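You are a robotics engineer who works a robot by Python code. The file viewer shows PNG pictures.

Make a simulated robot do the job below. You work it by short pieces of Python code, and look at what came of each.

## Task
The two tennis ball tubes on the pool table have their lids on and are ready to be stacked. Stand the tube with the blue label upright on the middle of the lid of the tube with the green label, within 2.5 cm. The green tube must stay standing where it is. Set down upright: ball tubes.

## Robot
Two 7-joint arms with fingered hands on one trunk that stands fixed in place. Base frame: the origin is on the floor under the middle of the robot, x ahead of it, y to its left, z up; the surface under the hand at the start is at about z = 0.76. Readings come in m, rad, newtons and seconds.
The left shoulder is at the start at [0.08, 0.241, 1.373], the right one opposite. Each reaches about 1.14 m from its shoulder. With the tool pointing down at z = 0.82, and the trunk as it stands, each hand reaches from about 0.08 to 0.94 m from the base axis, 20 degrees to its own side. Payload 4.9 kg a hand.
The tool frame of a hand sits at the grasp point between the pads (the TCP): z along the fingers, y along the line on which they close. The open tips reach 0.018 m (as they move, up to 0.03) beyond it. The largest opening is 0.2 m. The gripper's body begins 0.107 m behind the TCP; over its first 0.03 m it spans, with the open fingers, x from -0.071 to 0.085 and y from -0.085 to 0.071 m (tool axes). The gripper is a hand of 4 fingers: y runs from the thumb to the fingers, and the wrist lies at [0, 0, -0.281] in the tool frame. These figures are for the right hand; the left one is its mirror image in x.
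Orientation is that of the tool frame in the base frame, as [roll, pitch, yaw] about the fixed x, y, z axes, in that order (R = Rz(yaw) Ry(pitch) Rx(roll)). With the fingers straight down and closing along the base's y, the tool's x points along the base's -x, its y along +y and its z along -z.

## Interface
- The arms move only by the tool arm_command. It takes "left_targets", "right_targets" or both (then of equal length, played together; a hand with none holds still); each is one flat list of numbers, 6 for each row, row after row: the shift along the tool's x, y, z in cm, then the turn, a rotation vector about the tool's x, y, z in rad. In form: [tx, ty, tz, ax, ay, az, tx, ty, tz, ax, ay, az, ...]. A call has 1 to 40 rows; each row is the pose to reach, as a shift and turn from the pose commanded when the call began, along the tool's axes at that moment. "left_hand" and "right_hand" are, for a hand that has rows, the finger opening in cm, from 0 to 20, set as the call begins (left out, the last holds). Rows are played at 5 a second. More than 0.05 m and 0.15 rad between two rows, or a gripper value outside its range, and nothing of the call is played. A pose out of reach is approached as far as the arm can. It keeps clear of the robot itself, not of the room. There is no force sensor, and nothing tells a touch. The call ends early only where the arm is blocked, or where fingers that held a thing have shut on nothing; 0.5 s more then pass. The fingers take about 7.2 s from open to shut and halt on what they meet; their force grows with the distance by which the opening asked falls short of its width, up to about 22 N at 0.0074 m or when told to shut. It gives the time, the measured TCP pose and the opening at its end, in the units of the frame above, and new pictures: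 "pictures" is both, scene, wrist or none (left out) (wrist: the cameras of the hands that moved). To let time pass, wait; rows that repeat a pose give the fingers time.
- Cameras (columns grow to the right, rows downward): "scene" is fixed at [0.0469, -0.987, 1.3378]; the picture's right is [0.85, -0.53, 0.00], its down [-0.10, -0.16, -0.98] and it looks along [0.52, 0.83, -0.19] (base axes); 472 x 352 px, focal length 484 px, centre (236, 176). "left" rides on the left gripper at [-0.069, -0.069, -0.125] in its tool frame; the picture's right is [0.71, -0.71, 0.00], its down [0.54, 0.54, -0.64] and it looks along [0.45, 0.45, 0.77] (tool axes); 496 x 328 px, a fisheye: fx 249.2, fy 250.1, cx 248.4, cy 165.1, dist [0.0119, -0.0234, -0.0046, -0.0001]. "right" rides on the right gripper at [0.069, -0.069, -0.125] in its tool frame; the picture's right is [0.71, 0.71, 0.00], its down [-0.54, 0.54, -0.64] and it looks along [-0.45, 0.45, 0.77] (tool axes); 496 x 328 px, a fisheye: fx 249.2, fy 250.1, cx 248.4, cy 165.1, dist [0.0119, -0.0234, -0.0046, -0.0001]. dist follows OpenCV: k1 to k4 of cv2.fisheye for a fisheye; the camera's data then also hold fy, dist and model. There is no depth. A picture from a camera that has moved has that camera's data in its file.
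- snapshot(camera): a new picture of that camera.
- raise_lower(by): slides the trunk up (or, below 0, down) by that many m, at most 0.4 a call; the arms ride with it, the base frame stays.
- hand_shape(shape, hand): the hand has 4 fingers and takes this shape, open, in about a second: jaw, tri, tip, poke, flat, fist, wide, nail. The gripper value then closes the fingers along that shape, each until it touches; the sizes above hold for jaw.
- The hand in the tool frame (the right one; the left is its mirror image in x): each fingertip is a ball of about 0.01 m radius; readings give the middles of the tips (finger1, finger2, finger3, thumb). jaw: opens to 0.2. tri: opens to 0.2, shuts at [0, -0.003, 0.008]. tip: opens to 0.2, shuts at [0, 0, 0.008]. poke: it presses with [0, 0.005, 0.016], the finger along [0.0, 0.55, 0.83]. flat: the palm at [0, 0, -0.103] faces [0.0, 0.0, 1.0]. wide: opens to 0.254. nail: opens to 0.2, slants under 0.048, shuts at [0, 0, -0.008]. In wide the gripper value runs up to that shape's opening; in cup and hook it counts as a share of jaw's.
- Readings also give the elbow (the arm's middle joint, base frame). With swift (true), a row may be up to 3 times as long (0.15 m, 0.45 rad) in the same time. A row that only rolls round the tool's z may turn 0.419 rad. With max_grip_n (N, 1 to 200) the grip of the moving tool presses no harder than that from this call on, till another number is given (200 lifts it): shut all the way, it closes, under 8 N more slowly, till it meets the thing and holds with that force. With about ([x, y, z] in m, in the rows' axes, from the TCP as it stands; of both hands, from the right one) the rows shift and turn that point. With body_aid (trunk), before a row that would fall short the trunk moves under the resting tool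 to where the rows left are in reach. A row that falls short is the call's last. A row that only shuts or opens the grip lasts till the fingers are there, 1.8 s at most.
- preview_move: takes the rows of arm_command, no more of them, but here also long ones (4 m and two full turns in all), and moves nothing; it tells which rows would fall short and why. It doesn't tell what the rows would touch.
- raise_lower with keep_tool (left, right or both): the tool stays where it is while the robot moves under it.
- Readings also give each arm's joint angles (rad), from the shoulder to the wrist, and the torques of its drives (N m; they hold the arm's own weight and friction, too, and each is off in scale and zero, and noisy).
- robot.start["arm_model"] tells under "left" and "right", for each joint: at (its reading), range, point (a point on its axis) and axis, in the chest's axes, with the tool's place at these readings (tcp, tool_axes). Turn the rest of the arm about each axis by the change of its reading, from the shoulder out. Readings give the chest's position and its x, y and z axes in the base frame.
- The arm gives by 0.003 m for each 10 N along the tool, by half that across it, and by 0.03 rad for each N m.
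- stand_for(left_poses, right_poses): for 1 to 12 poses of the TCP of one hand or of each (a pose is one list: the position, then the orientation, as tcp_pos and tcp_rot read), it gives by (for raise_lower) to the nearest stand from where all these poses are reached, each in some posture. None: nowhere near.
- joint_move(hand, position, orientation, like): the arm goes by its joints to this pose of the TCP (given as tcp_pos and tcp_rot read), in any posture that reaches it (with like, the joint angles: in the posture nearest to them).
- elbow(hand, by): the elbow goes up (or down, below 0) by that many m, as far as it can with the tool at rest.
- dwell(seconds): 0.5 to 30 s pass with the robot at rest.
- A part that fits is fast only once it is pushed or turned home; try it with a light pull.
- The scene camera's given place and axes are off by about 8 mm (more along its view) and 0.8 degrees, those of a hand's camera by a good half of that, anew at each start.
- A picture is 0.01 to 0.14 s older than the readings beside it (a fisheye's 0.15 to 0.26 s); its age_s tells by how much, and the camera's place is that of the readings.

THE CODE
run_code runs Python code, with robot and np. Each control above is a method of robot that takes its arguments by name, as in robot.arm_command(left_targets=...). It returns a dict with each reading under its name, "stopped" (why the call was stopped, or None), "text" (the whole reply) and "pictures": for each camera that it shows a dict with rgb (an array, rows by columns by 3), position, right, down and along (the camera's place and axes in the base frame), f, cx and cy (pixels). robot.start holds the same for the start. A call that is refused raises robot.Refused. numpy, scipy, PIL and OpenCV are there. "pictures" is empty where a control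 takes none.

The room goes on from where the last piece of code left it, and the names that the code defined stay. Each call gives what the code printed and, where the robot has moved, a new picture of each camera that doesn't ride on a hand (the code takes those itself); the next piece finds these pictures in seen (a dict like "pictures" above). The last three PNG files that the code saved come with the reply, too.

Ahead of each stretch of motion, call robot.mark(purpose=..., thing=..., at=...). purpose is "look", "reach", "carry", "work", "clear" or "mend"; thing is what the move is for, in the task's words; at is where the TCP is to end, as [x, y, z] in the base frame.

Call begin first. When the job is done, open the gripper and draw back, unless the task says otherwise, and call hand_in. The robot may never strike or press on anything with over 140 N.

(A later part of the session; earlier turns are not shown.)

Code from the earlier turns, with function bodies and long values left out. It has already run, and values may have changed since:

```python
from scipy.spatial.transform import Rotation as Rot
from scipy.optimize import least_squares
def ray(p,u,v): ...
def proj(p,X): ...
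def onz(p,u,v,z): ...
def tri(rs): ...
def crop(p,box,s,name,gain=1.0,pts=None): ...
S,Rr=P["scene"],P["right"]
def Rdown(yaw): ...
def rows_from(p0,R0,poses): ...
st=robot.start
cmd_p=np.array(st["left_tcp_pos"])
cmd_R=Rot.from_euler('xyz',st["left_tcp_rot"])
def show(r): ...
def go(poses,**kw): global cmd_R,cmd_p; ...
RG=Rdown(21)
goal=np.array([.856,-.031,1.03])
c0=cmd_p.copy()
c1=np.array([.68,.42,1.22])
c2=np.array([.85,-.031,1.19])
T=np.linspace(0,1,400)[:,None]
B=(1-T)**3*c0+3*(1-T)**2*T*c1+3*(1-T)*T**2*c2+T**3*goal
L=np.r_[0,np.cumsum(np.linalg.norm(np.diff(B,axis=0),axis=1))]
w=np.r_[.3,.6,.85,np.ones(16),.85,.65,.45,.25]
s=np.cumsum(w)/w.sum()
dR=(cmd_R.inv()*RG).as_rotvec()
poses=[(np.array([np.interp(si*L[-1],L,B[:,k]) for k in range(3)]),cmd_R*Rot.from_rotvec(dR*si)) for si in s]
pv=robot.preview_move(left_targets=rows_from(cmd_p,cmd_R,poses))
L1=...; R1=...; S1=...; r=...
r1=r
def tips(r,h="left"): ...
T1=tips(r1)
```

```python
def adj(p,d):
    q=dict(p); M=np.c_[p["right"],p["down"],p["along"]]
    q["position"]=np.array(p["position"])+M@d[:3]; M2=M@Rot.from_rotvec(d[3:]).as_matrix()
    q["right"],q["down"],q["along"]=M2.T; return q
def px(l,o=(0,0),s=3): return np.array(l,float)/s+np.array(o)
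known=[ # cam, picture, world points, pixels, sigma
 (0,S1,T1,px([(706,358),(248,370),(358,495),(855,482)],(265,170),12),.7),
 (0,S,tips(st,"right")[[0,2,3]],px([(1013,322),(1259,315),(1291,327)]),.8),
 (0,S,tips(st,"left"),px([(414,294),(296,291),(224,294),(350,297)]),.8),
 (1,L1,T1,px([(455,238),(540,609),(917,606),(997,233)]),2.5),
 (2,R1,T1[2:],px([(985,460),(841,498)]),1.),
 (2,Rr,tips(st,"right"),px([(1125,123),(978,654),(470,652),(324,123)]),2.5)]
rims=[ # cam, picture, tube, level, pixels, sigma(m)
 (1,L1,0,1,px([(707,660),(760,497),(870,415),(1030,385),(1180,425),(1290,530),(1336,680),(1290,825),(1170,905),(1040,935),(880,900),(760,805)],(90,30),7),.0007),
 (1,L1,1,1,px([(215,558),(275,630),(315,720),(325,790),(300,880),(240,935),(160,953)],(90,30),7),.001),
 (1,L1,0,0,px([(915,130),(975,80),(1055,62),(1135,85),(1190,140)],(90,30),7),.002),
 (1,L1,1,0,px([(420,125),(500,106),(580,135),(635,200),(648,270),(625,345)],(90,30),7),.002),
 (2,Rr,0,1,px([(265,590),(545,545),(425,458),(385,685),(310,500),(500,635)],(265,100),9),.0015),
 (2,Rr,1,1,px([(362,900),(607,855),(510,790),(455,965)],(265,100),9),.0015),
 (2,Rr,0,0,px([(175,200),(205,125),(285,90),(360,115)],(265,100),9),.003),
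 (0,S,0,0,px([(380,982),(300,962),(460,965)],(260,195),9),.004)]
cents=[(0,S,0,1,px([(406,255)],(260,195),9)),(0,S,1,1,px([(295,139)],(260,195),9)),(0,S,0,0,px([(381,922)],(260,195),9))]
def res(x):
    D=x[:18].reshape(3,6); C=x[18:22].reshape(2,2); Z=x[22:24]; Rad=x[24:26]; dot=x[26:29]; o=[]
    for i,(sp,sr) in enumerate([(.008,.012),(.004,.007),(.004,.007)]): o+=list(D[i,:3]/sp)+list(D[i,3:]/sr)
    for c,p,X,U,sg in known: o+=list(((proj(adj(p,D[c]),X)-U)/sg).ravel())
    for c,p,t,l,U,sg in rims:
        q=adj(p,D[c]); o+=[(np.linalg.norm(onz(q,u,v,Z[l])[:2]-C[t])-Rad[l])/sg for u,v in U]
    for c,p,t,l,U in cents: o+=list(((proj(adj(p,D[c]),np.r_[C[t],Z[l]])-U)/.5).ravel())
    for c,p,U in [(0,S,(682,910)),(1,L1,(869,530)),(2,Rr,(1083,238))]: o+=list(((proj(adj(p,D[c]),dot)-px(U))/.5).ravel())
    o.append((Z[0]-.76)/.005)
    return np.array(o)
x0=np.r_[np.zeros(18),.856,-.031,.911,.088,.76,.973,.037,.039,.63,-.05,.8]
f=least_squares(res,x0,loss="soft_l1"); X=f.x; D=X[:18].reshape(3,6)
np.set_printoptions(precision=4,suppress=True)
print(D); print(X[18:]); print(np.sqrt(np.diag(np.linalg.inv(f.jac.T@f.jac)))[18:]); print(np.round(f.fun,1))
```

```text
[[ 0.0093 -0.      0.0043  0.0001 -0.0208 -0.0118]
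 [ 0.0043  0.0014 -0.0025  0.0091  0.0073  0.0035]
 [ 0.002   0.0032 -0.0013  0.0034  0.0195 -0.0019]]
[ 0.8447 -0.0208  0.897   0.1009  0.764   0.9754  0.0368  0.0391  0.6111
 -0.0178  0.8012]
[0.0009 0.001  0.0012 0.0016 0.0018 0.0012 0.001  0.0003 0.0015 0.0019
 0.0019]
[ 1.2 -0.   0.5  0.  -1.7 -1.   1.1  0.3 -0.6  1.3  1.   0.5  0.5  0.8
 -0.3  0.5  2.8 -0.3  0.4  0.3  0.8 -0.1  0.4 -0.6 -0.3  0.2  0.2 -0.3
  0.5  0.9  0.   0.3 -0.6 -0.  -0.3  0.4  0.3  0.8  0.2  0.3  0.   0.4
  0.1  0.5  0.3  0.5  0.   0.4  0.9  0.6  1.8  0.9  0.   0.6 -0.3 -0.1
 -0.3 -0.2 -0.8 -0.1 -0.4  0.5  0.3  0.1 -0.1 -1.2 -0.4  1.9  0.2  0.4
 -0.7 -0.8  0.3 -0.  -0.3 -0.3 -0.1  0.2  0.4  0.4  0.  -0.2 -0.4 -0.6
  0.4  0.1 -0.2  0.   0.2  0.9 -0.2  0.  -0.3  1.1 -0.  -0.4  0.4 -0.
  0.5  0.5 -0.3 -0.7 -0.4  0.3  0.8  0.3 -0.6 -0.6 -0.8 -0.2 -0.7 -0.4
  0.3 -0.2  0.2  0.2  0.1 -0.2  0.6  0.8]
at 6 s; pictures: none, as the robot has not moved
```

```python
BL=X[18:20].copy(); GR=X[20:22].copy(); ZT=X[23]
cmd_p=np.array(r["left_tcp_pos"]); cmd_R=Rot.from_euler('xyz',r["left_tcp_rot"])
RG=Rdown(20.6)
g=np.r_[BL,.935]
poses=[(np.r_[cmd_p[:2]+(BL-cmd_p[:2])*a,z],RG) for a,z in [(.4,1.025),(.8,1.011),(1,.993),(1,.973),(1,.955),(1,.942),(1,.935)]]
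robot.mark(purpose="reach",thing="tube with the blue label",at=g.tolist())
r=go(poses,left_hand=10.5)
def look():
    return [robot.snapshot(camera=c)["pictures"][c] for c in ["scene","left","right"]]
def circ(c,z,rad,n=40):
    a=np.linspace(0,2*np.pi,n,endpoint=False); return np.c_[c[0]+rad*np.cos(a),c[1]+rad*np.sin(a),np.full(n,z)]
S2,L2,R2=look()
crop(L2,(0,0,496,328),3,"a.png",1.3,proj(adj(L2,D[1]),np.r_[circ(BL,ZT,.039),circ(BL,.764,.037),circ(GR,.764,.037)]))
if r["stopped"] is None and np.linalg.norm(np.array(r["left_tcp_pos"])-g)<.004:
    r=go([(g,RG)],left_hand=0,max_grip_n=8)
    rg=r
    S3,L3,R3=look()
    crop(L3,(0,0,496,328),3,"left.png",1.3,proj(adj(L3,D[1]),np.r_[circ(BL,ZT,.039),circ(BL,.764,.037),circ(GR,.764,.037)])); crop(S3,(220,130,400,330),5,"scene.png",1.5)
```

```text
stopped None
time_s 7.5
left_tcp_pos [0.8468, -0.0219, 0.9328]
left_tcp_rot [3.139, 0.001, -2.783]
left_grip_width 0.1044
left_fingertips [[-0.0613, 0.0, 0.0085], [-0.0002, 0.0619, 0.0078], [0.0618, 0.0004, 0.0078], [0.0001, -0.0632, 0.0081]]
left_joint angles [-0.747, 1.367, 1.581, 0.853, -1.421, -1.422, 1.813]
left_joint torques [0.64, 39.83, -12.31, 0.3, 0.29, 0.16, 0.04]
chest position [0.0091, -0.0037, 1.3736]
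stopped None
time_s 9.3
left_tcp_pos [0.8468, -0.022, 0.9329]
left_tcp_rot [3.141, 0.002, -2.781]
left_grip_width 0.0675
left_fingertips [[-0.0442, 0.0004, 0.0079], [0.0, 0.0442, 0.0078], [0.0438, -0.0002, 0.0087], [0.0, -0.0434, 0.0078]]
left_joint angles [-0.749, 1.367, 1.581, 0.855, -1.421, -1.422, 1.813]
left_joint torques [0.38, 40.3, -12.5, 0.82, 0.2, 0.0, 0.08]
chest position [0.0091, -0.0037, 1.3736]
at 9 s; pictures: scene, a.png, left.png, scene.png
```

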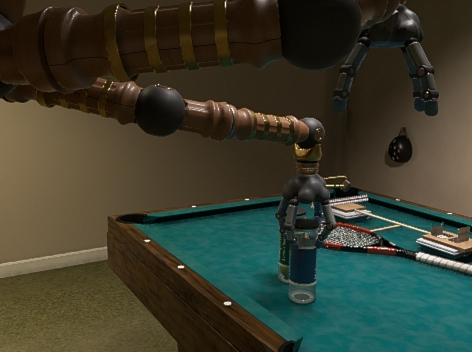

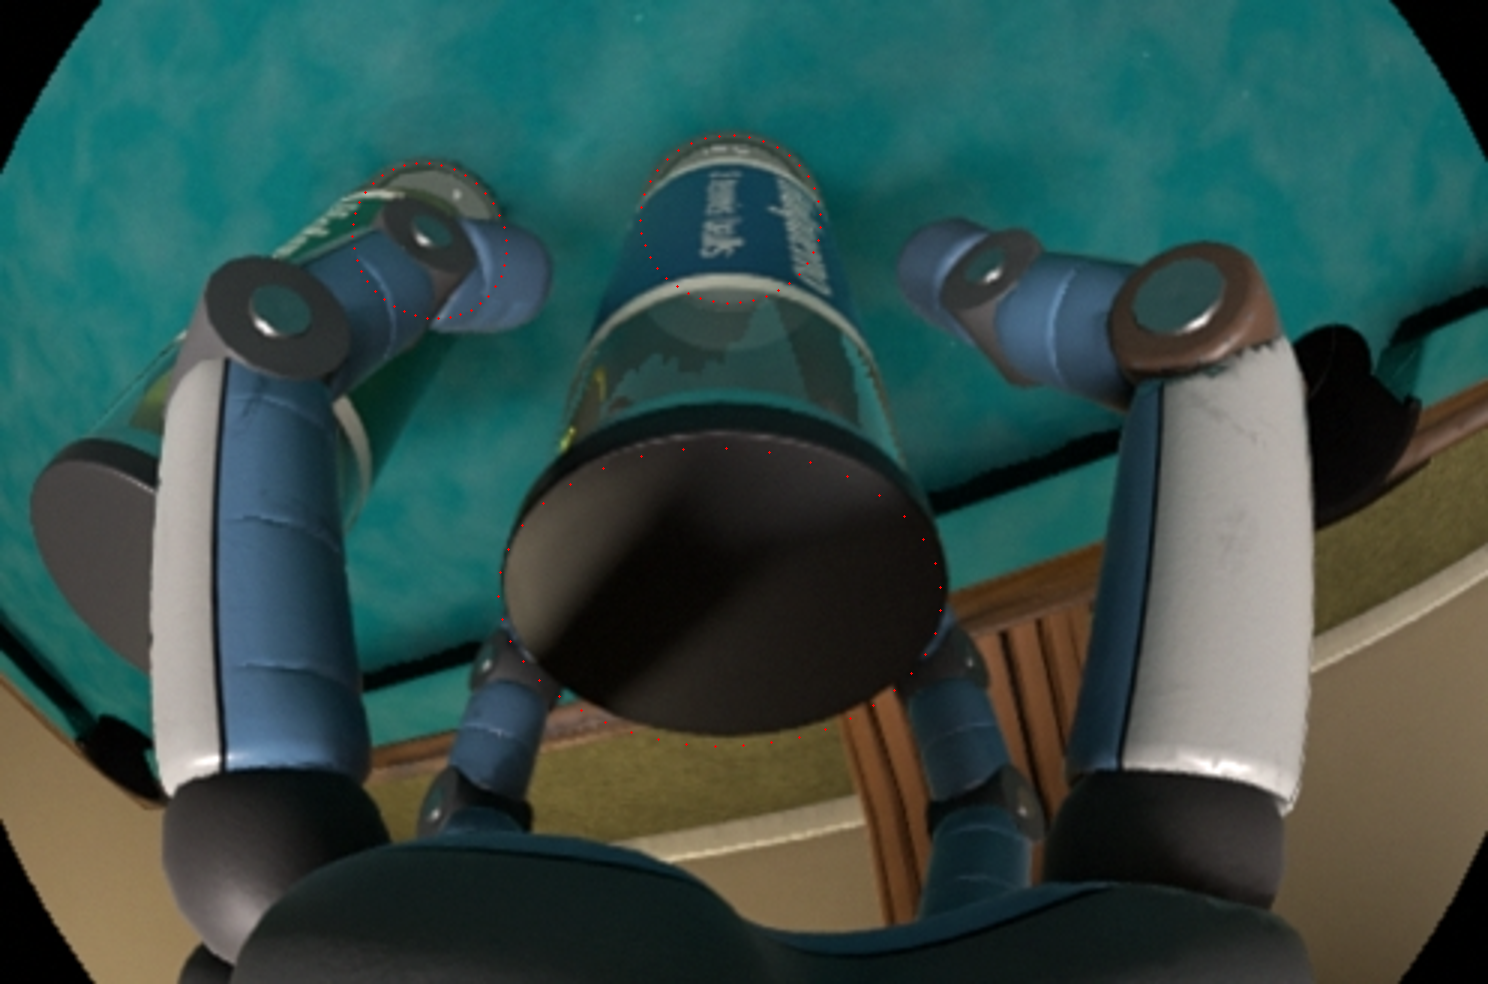

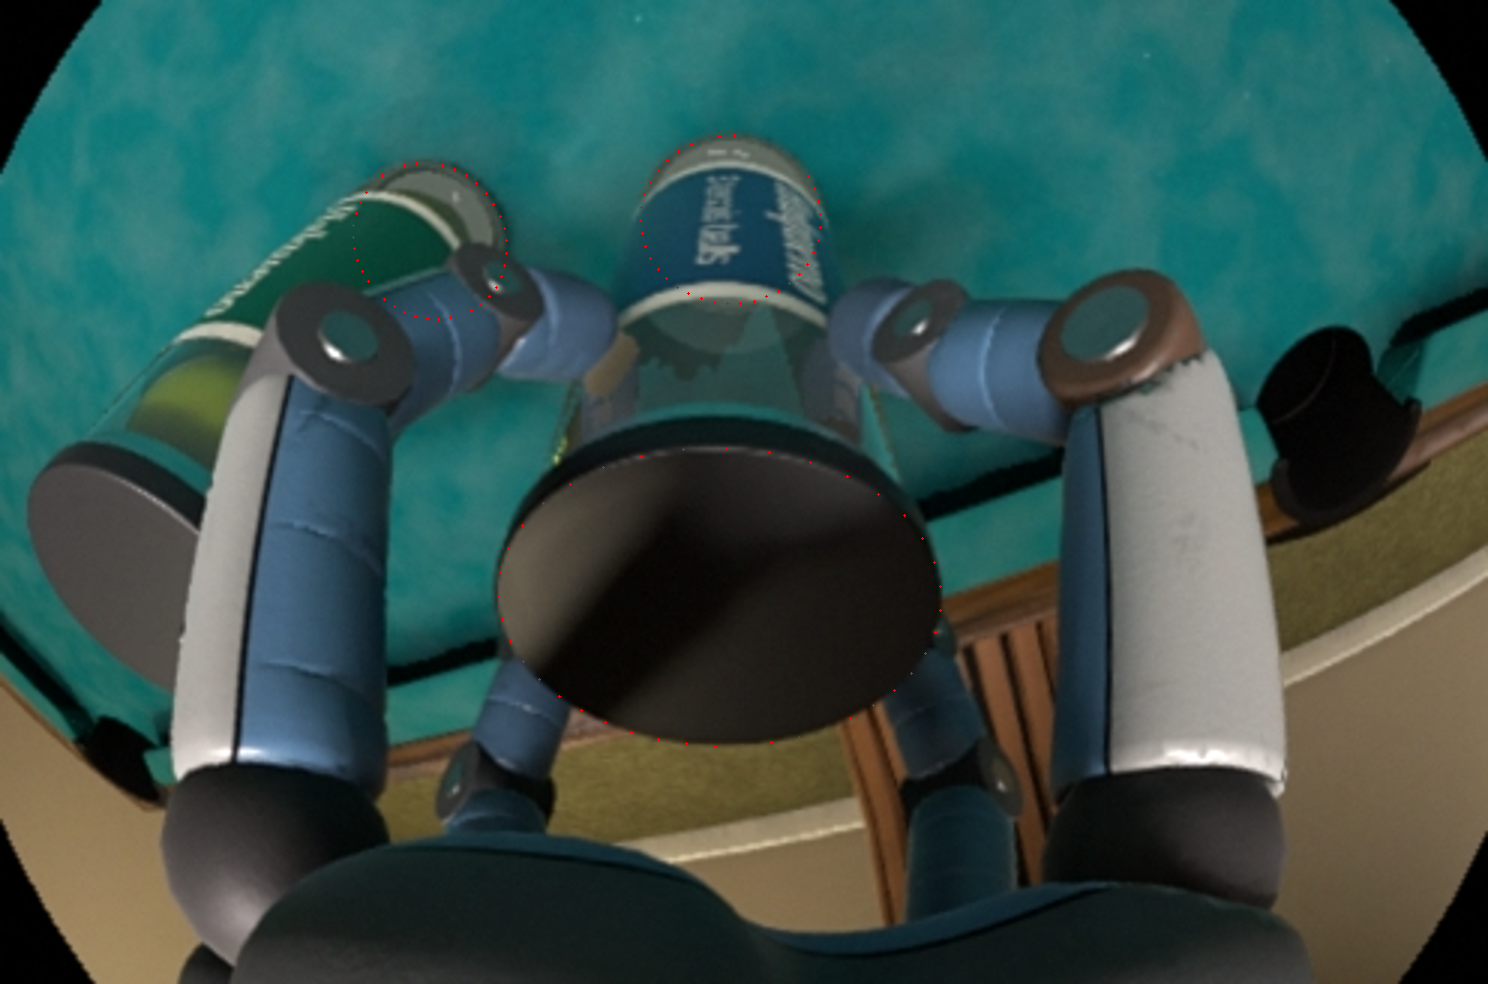

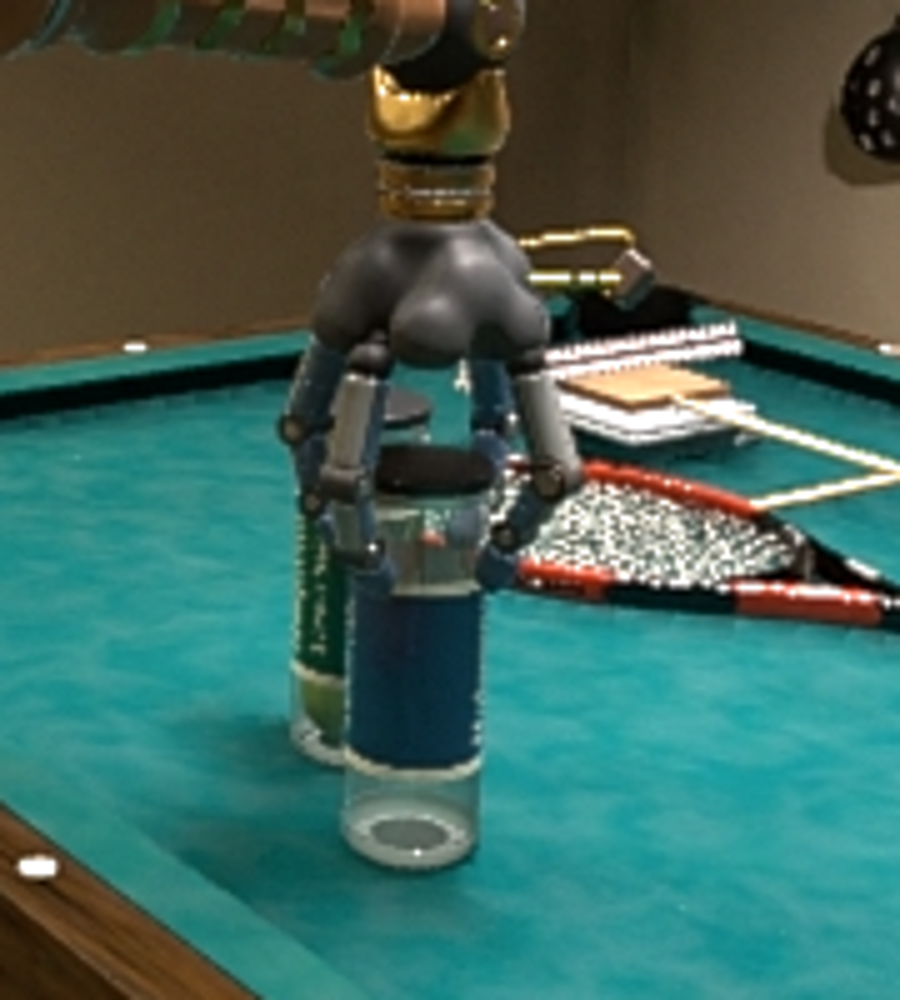

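```python
dxy=GR-BL
way=[(0,.945),(0,.968),(0,1.0),(0,1.038),(0,1.078),(.01,1.116),(.06,1.15),(.2,1.175),(.42,1.186),(.66,1.186),(.86,1.18),(.97,1.171),(1,1.162)]
poses=[(np.r_[BL+dxy*a,z],RG) for a,z in way]
pv=robot.preview_move(left_targets=rows_from(cmd_p,cmd_R,poses)); print(pv["text"])
if "every row is in reach" in pv["text"]:
    robot.mark(purpose="carry",thing="tube with the blue label",at=poses[-1][0].tolist())
    r=go(poses)
    r4=r
    S4,L4,R4=look()
    off=np.array(r["left_tcp_pos"])-np.array(rg["left_tcp_pos"]); print(off,dxy)
    M=np.r_[circ(GR,ZT,.039),circ(BL+off[:2],.764+off[2],.037)]
    crop(L4,(0,0,496,328),3,"left.png",1.3,proj(adj(L4,D[1]),np.r_[M,circ(BL+off[:2],ZT+off[2],.039)])); crop(S4,(240,100,350,295),7,"scene.png",1.7); crop(R4,(280,145,360,235),10,"right.png",1.7)
```

```text
every row is in reach
left fingertips at the last pose, as now bent (base frame): [[0.938, 0.116, 1.152], [0.882, 0.141, 1.152], [0.857, 0.085, 1.152], [0.913, 0.06, 1.152]]
stopped None
time_s 12.4
left_tcp_pos [0.8982, 0.1012, 1.1615]
left_tcp_rot [3.141, 0.001, -2.783]
left_grip_width 0.0673
left_fingertips [[-0.0442, 0.0004, 0.0079], [0.0, 0.0442, 0.0078], [0.0433, 0.0002, 0.0085], [0.0, -0.0434, 0.0078]]
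left_joint angles [-0.552, 1.632, 1.48, 0.799, -1.548, -1.672, 1.682]
left_joint torques [0.59, 40.55, -12.96, -0.98, 0.2, 0.04, 0.09]
chest position [0.0082, -0.0031, 1.3734]
[0.0514 0.1232 0.2286] [0.0523 0.1217]
at 12 s; pictures: scene, left.png, scene.png, right.png
```

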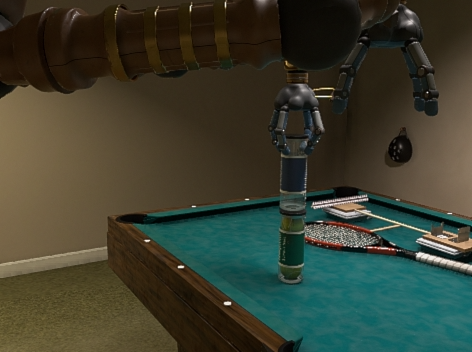

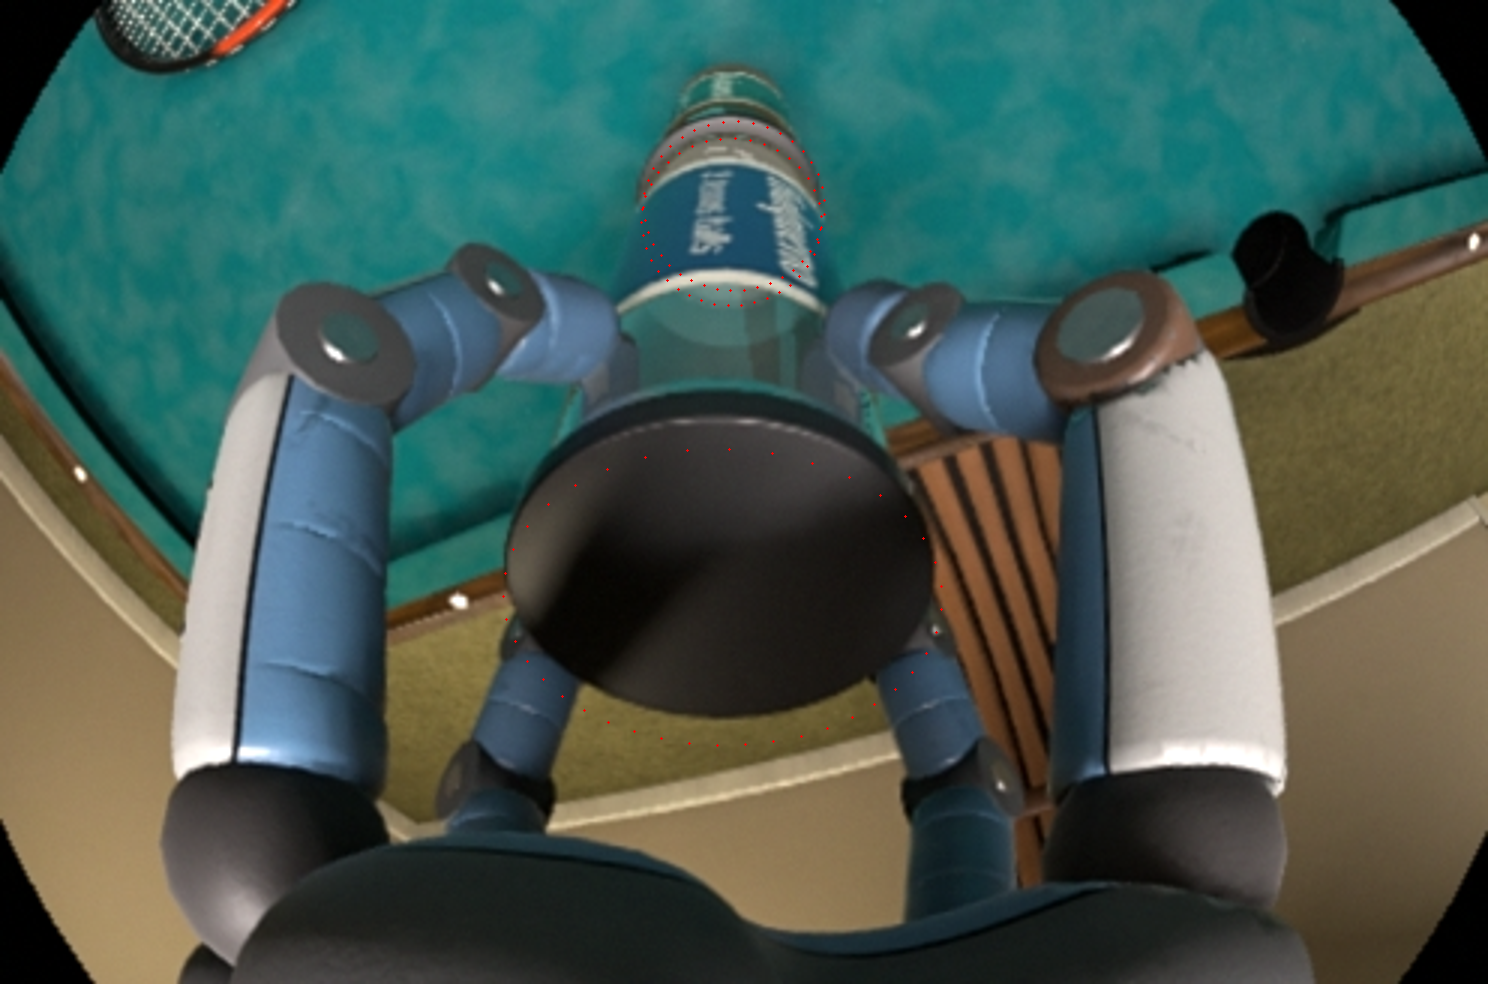

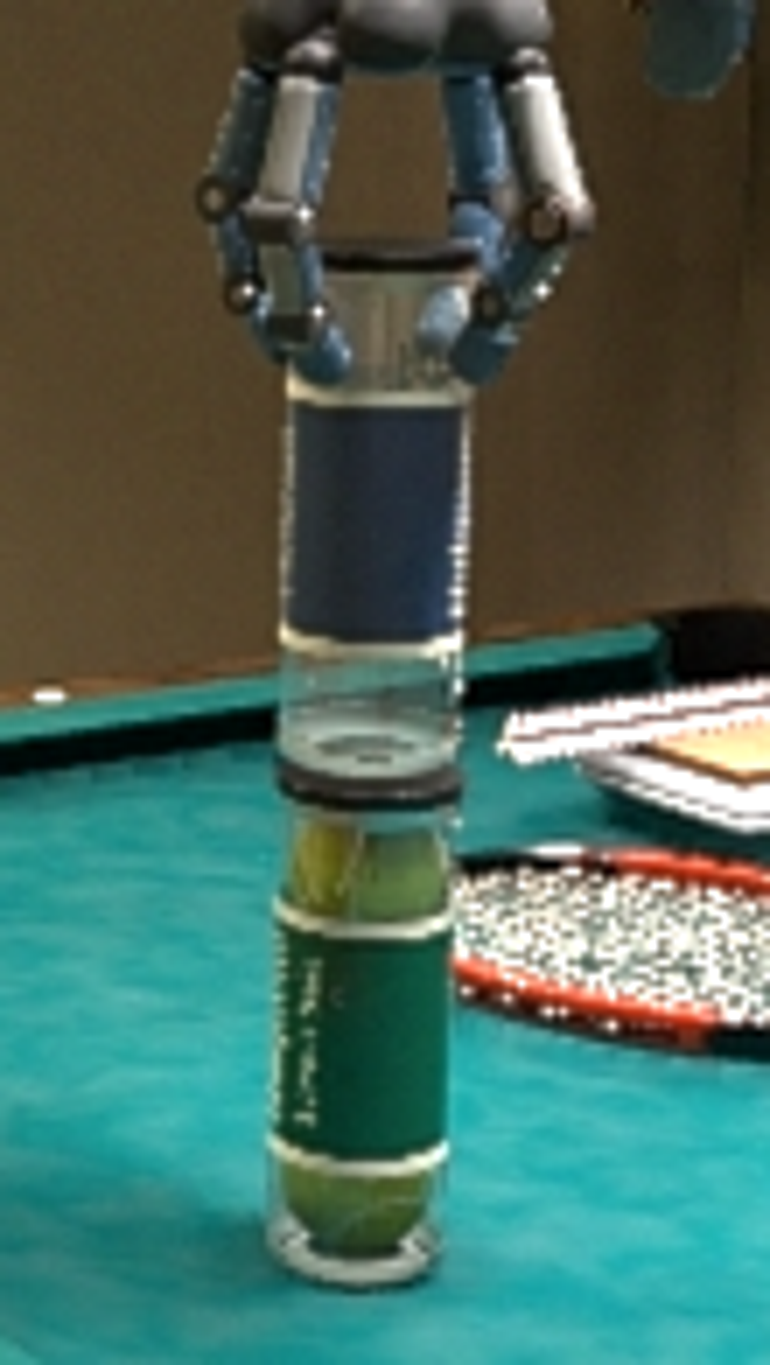

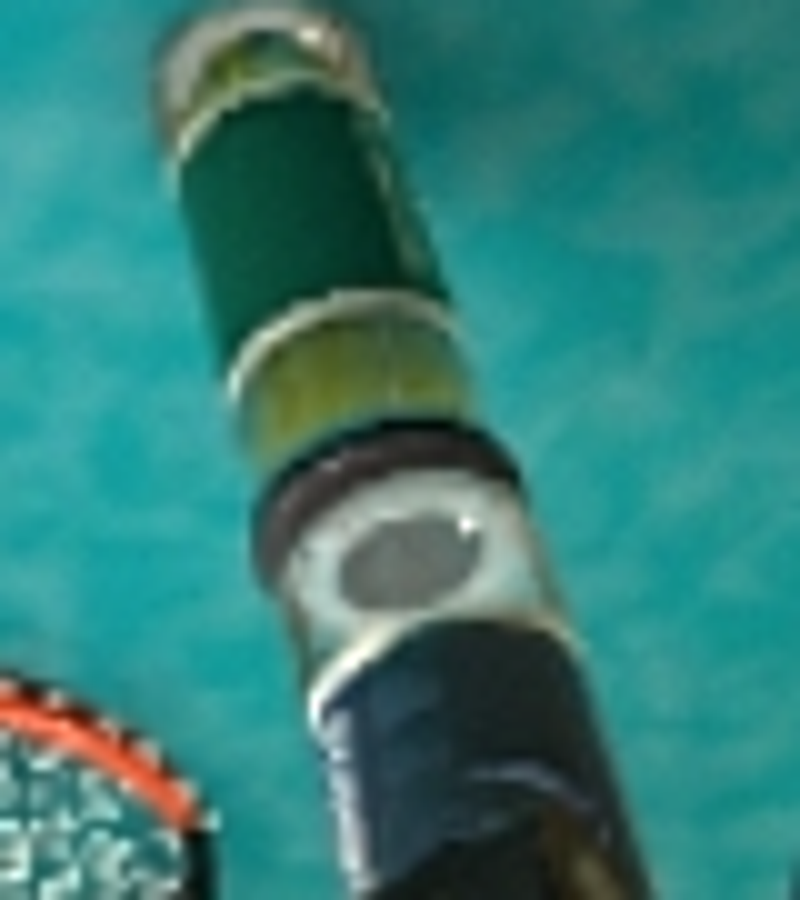

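```python
def fitc(p,U,rad,x0):
    f=least_squares(lambda x:[np.linalg.norm(onz(p,u,v,x[2])[:2]-x[:2])-rad for u,v in U],x0); return f.x,np.abs(f.fun).max()
print("grip",fitc(adj(L3,D[1]),px([(498,590),(570,484),(720,448),(860,485),(941,595),(870,703),(720,744),(570,703)]),.0391,[.845,-.02,.975]))
print("now",fitc(adj(L4,D[1]),px([(507,565),(580,455),(720,418),(860,458),(934,570),(865,680),(720,717),(580,682)]),.0391,[.897,.1,1.2]))
S5,L5,R5=look()
print(L4["age_s"],L5["age_s"])
for p in [L2,L3,L4,L5]:
    g_=p["rgb"].astype(float)[:,236:244].mean(1).sum(1); print(np.round(g_[234:252]))
crop(L5,(195,10,290,110),10,"a.png",1.1)
crop(S5,(270,180,315,240),18,"b.png",1.7,proj(adj(S5,D[0]),np.r_[circ(GR,ZT,.039),circ(GR,ZT+.01,.037)]))
q=adj(S4,D[0]); d=q["position"][:2]-GR; d/=np.linalg.norm(d)
def zat(q,u,v,xy):
    o,dd=ray(q,u,v); t=((xy-o[:2])@dd[:2])/(dd[:2]@dd[:2]); return (o+t*dd)[2]
for n,(u,v) in dict(gbase=(355,1290),gl=(360,1168),gu=(364,928),glid=(368,812),bbase=(368,781),bl=(370,649),bu=(378,399),blid=(385,273)).items():
    print(n,zat(q,240+u/7,100+v/7,GR+d*.037))
print(tri([ray(q,240+368/7,100+750/7),ray(adj(R4,D[2]),280+411/10,145+563/10)]))
```

```text
grip (array([ 0.8441, -0.0202,  0.9744]), np.float64(0.0005275790730746438))
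now (array([0.897 , 0.1027, 1.1975]), np.float64(0.0006266960941241143))
0.191 0.191
[ 69.  68.  71.  70.  71.  70.  69.  69.  68.  63.  64. 110. 184. 187.
 192. 186. 181. 179.]
[ 75.  75.  75.  76.  75.  74.  75.  75.  74.  73.  72.  71.  65.  74.
 147. 190. 195. 187.]
[ 76.  74.  73.  68.  70. 125. 205. 213. 203. 193. 193. 197. 195. 195.
 190. 181. 177. 179.]
[ 65.  65.  64.  59.  61. 113. 189. 195. 183. 175. 176. 179. 175. 176.
 170. 163. 160. 161.]
gbase 0.7614751605122142
gl 0.8153000607145497
gu 0.9188403855023962
glid 0.9679039374577052
bbase 0.9808874053844225
bl 1.0356966607649654
bu 1.1373380622903324
blid 1.1875142760717374
(array([0.8975, 0.1034, 0.984 ]), [np.float64(0.0005817884049866786), np.float64(0.000581763395036726)])
at 12 s; pictures: a.png, b.png
```

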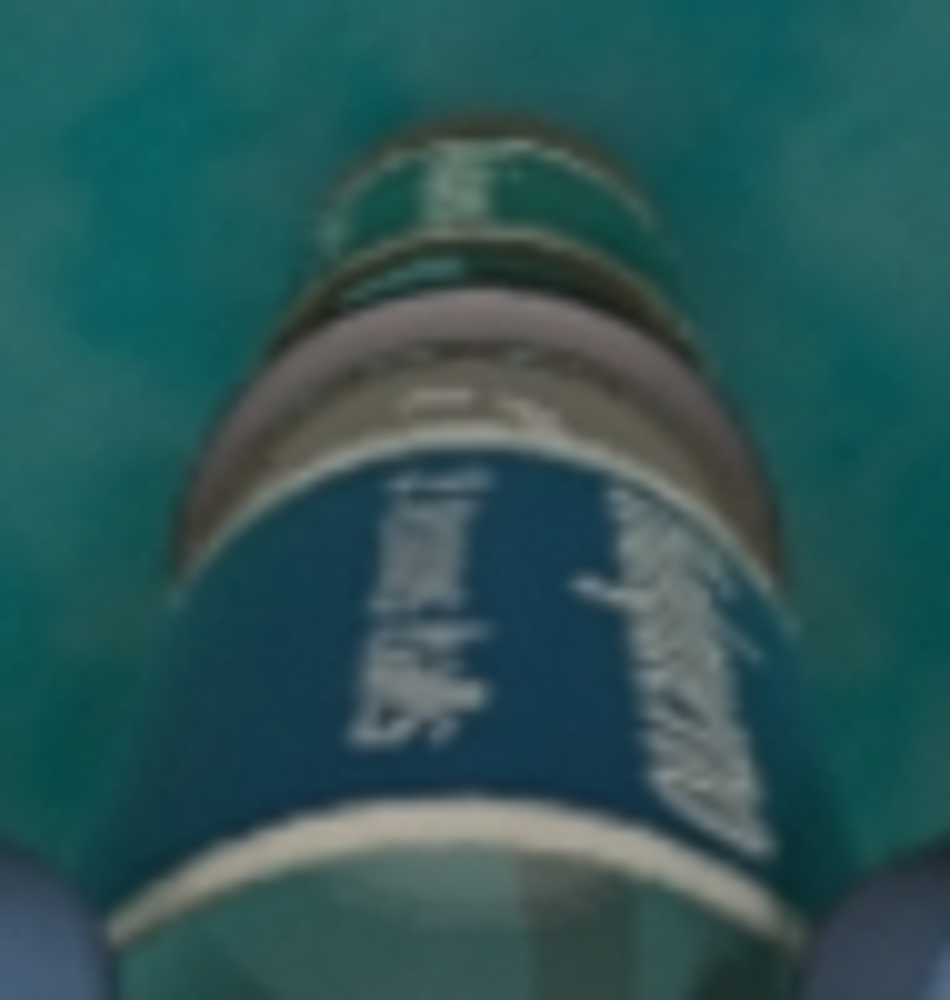

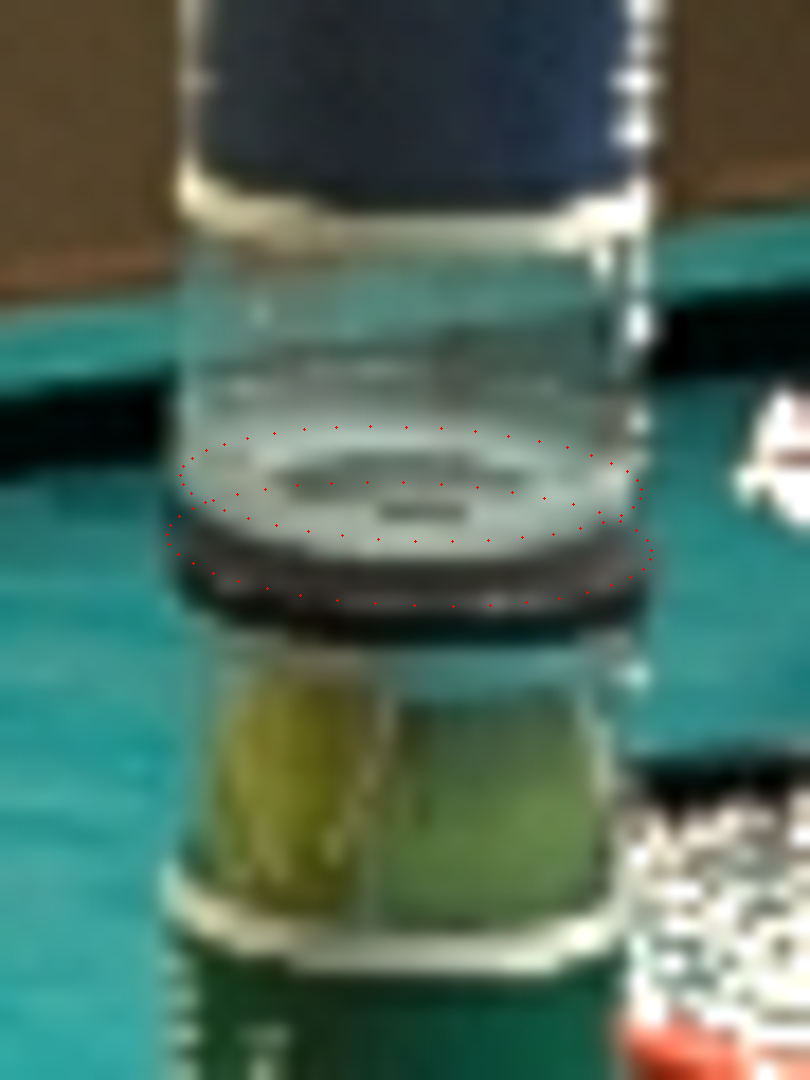

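```python
d=np.array([.0003,-.0017,-.008]); p0=cmd_p.copy()
robot.mark(purpose="carry",thing="tube with the blue label",at=(p0+d).tolist())
r=go([(p0+d*np.array([.8,.8,.45]),RG),(p0+d*np.array([1,1,.8]),RG),(p0+d,RG)])
import time; time.sleep(.4)
S6,L6,R6=look()
crop(L6,(0,0,496,328),3,"left.png",1.3)
crop(S6,(270,180,315,240),18,"b.png",1.7,proj(adj(S6,D[0]),circ(GR,ZT,.039))); crop(R6,(280,145,360,235),10,"right.png",1.7)
for p in [L5,L6]:
    g_=p["rgb"].astype(float)[:,236:244].mean(1).sum(1); print(np.round(g_[234:252]))
```

```text
stopped None
time_s 13.3
left_tcp_pos [0.8971, 0.0987, 1.1545]
left_tcp_rot [3.141, 0.002, -2.783]
left_grip_width 0.0674
left_fingertips [[-0.0442, 0.0004, 0.0079], [0.0, 0.0442, 0.0078], [0.0433, 0.0002, 0.0085], [0.0, -0.0434, 0.0078]]
left_joint angles [-0.557, 1.621, 1.48, 0.803, -1.541, -1.665, 1.682]
left_joint torques [1.41, 38.01, -10.97, -1.01, 0.24, 0.11, 0.12]
chest position [0.0067, -0.003, 1.373]
[ 65.  65.  64.  59.  61. 113. 189. 195. 183. 175. 176. 179. 175. 176.
 170. 163. 160. 161.]
[ 70.  68.  67.  62.  62. 116. 198. 191. 194. 188. 183. 182. 183. 181.
 185. 178. 168. 166.]
at 13 s; pictures: scene, left.png, b.png, right.png
```

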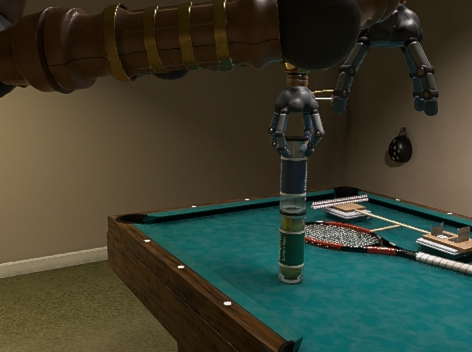

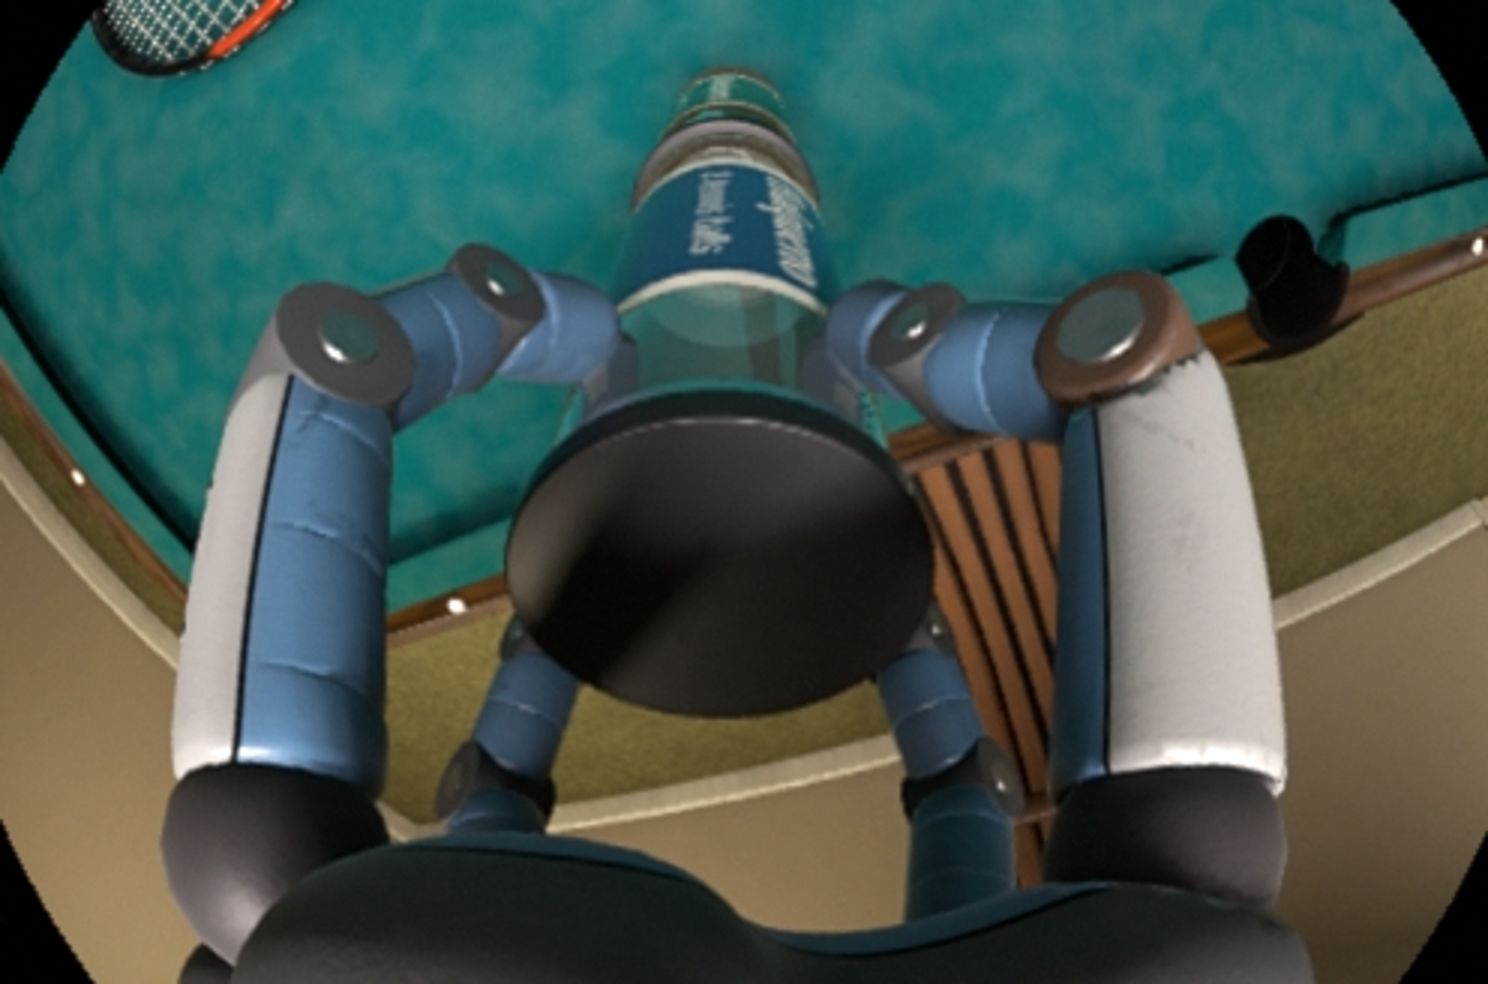

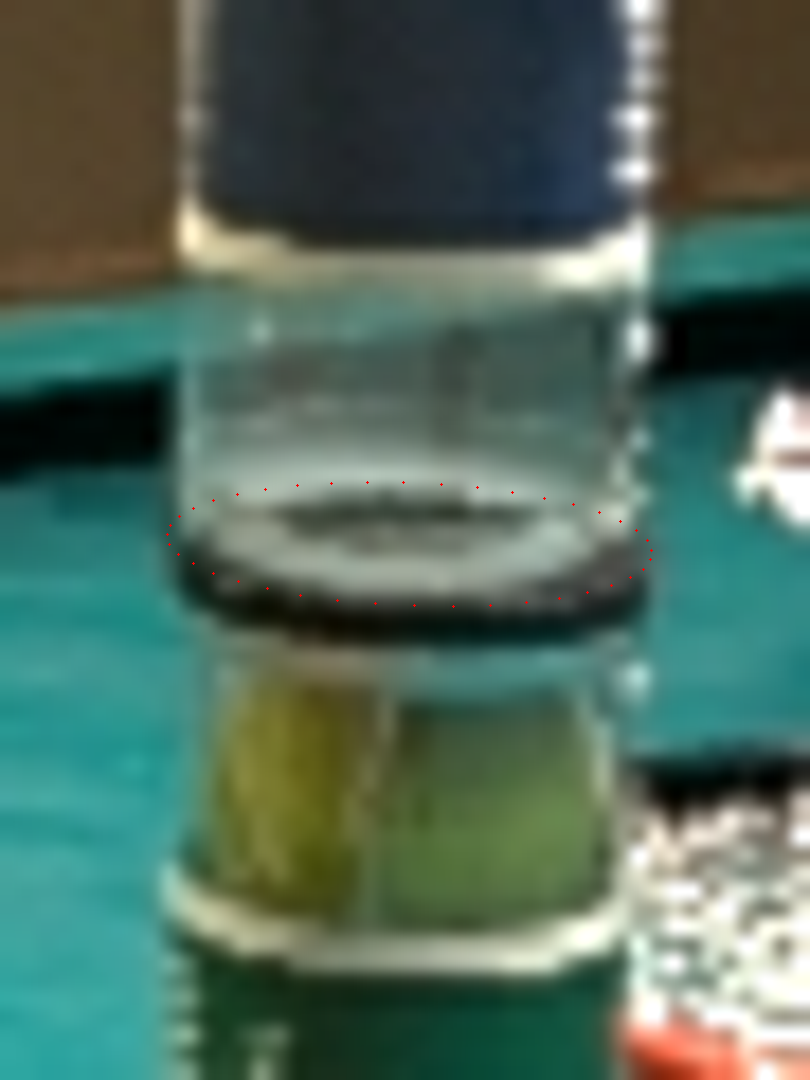

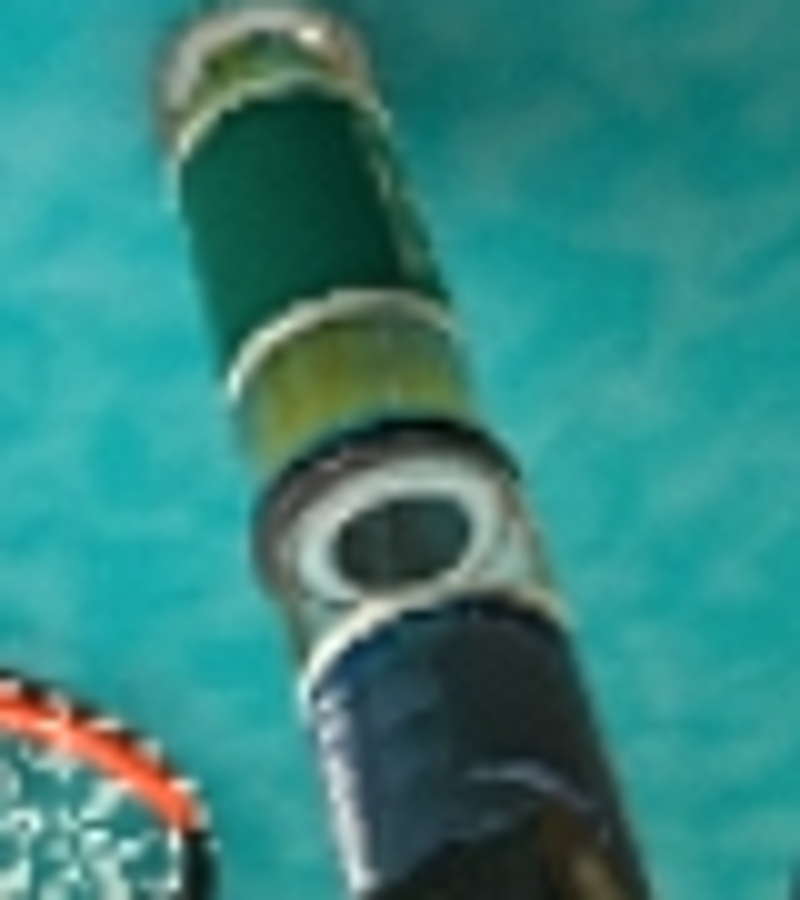

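```python
p0=cmd_p.copy()
way=[(0,0,.012),(0,0,.035),(0,0,.062),(-.004,.004,.088),(-.018,.02,.11),(-.044,.05,.124),(-.074,.084,.13),(-.102,.116,.132),(-.122,.14,.132),(-.132,.152,.132)]
poses=[(p0+np.array(w),RG) for w in way]
pv=robot.preview_move(left_targets=rows_from(cmd_p,cmd_R,poses)); print(pv["text"])
robot.mark(purpose="clear",thing="tube with the blue label",at=poses[-1][0].tolist())
r=go([(p0,RG)],left_hand=11)
if r["left_grip_width"]>.098 and "every row is in reach" in pv["text"]:
    r=go(poses,left_hand=16)
time.sleep(.4)
S7,L7,R7=look()
crop(L7,(0,0,496,328),3,"left.png",1.3,proj(adj(L7,D[1]),np.r_[circ(GR,ZT,.039),circ(GR,ZT+.2135,.039),circ(GR,.764,.037)]))
crop(S7,(240,100,350,295),7,"scene.png",1.7); crop(R7,(280,145,370,275),8,"right.png",1.7,proj(adj(R7,D[2]),np.r_[circ(GR,ZT,.039),circ(GR,ZT+.2135,.039)]))
```

```text
every row is in reach
left fingertips at the last pose, as now bent (base frame): [[0.806, 0.266, 1.276], [0.749, 0.291, 1.276], [0.724, 0.234, 1.276], [0.78, 0.21, 1.276]]
stopped None
time_s 15.2
left_tcp_pos [0.8977, 0.0987, 1.1527]
left_tcp_rot [3.141, 0.002, -2.781]
left_grip_width 0.1086
left_fingertips [[-0.0641, -0.0002, 0.0076], [0.0007, 0.0639, 0.0082], [0.0635, 0.0003, 0.0083], [0.0002, -0.0641, 0.0082]]
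left_joint angles [-0.557, 1.62, 1.48, 0.806, -1.541, -1.663, 1.682]
left_joint torques [0.47, 41.06, -11.78, -0.96, 0.19, 0.07, 0.14]
chest position [0.0072, -0.003, 1.3729]
stopped None
time_s 17.7
left_tcp_pos [0.7631, 0.2491, 1.283]
left_tcp_rot [-3.139, 0.001, -2.773]
left_grip_width 0.1574
left_fingertips [[-0.0899, 0.0, 0.0089], [0.0, 0.0889, 0.0093], [0.0888, 0.0003, 0.0089], [0.0006, -0.0892, 0.0083]]
left_joint angles [-0.689, 1.799, 1.403, 1.435, -1.772, -1.761, 1.155]
left_joint torques [1.11, 32.79, -16.74, -2.85, 0.16, -0.04, 0.12]
chest position [0.0068, -0.0026, 1.3725]
at 18 s; pictures: scene, left.png, scene.png, right.png
```

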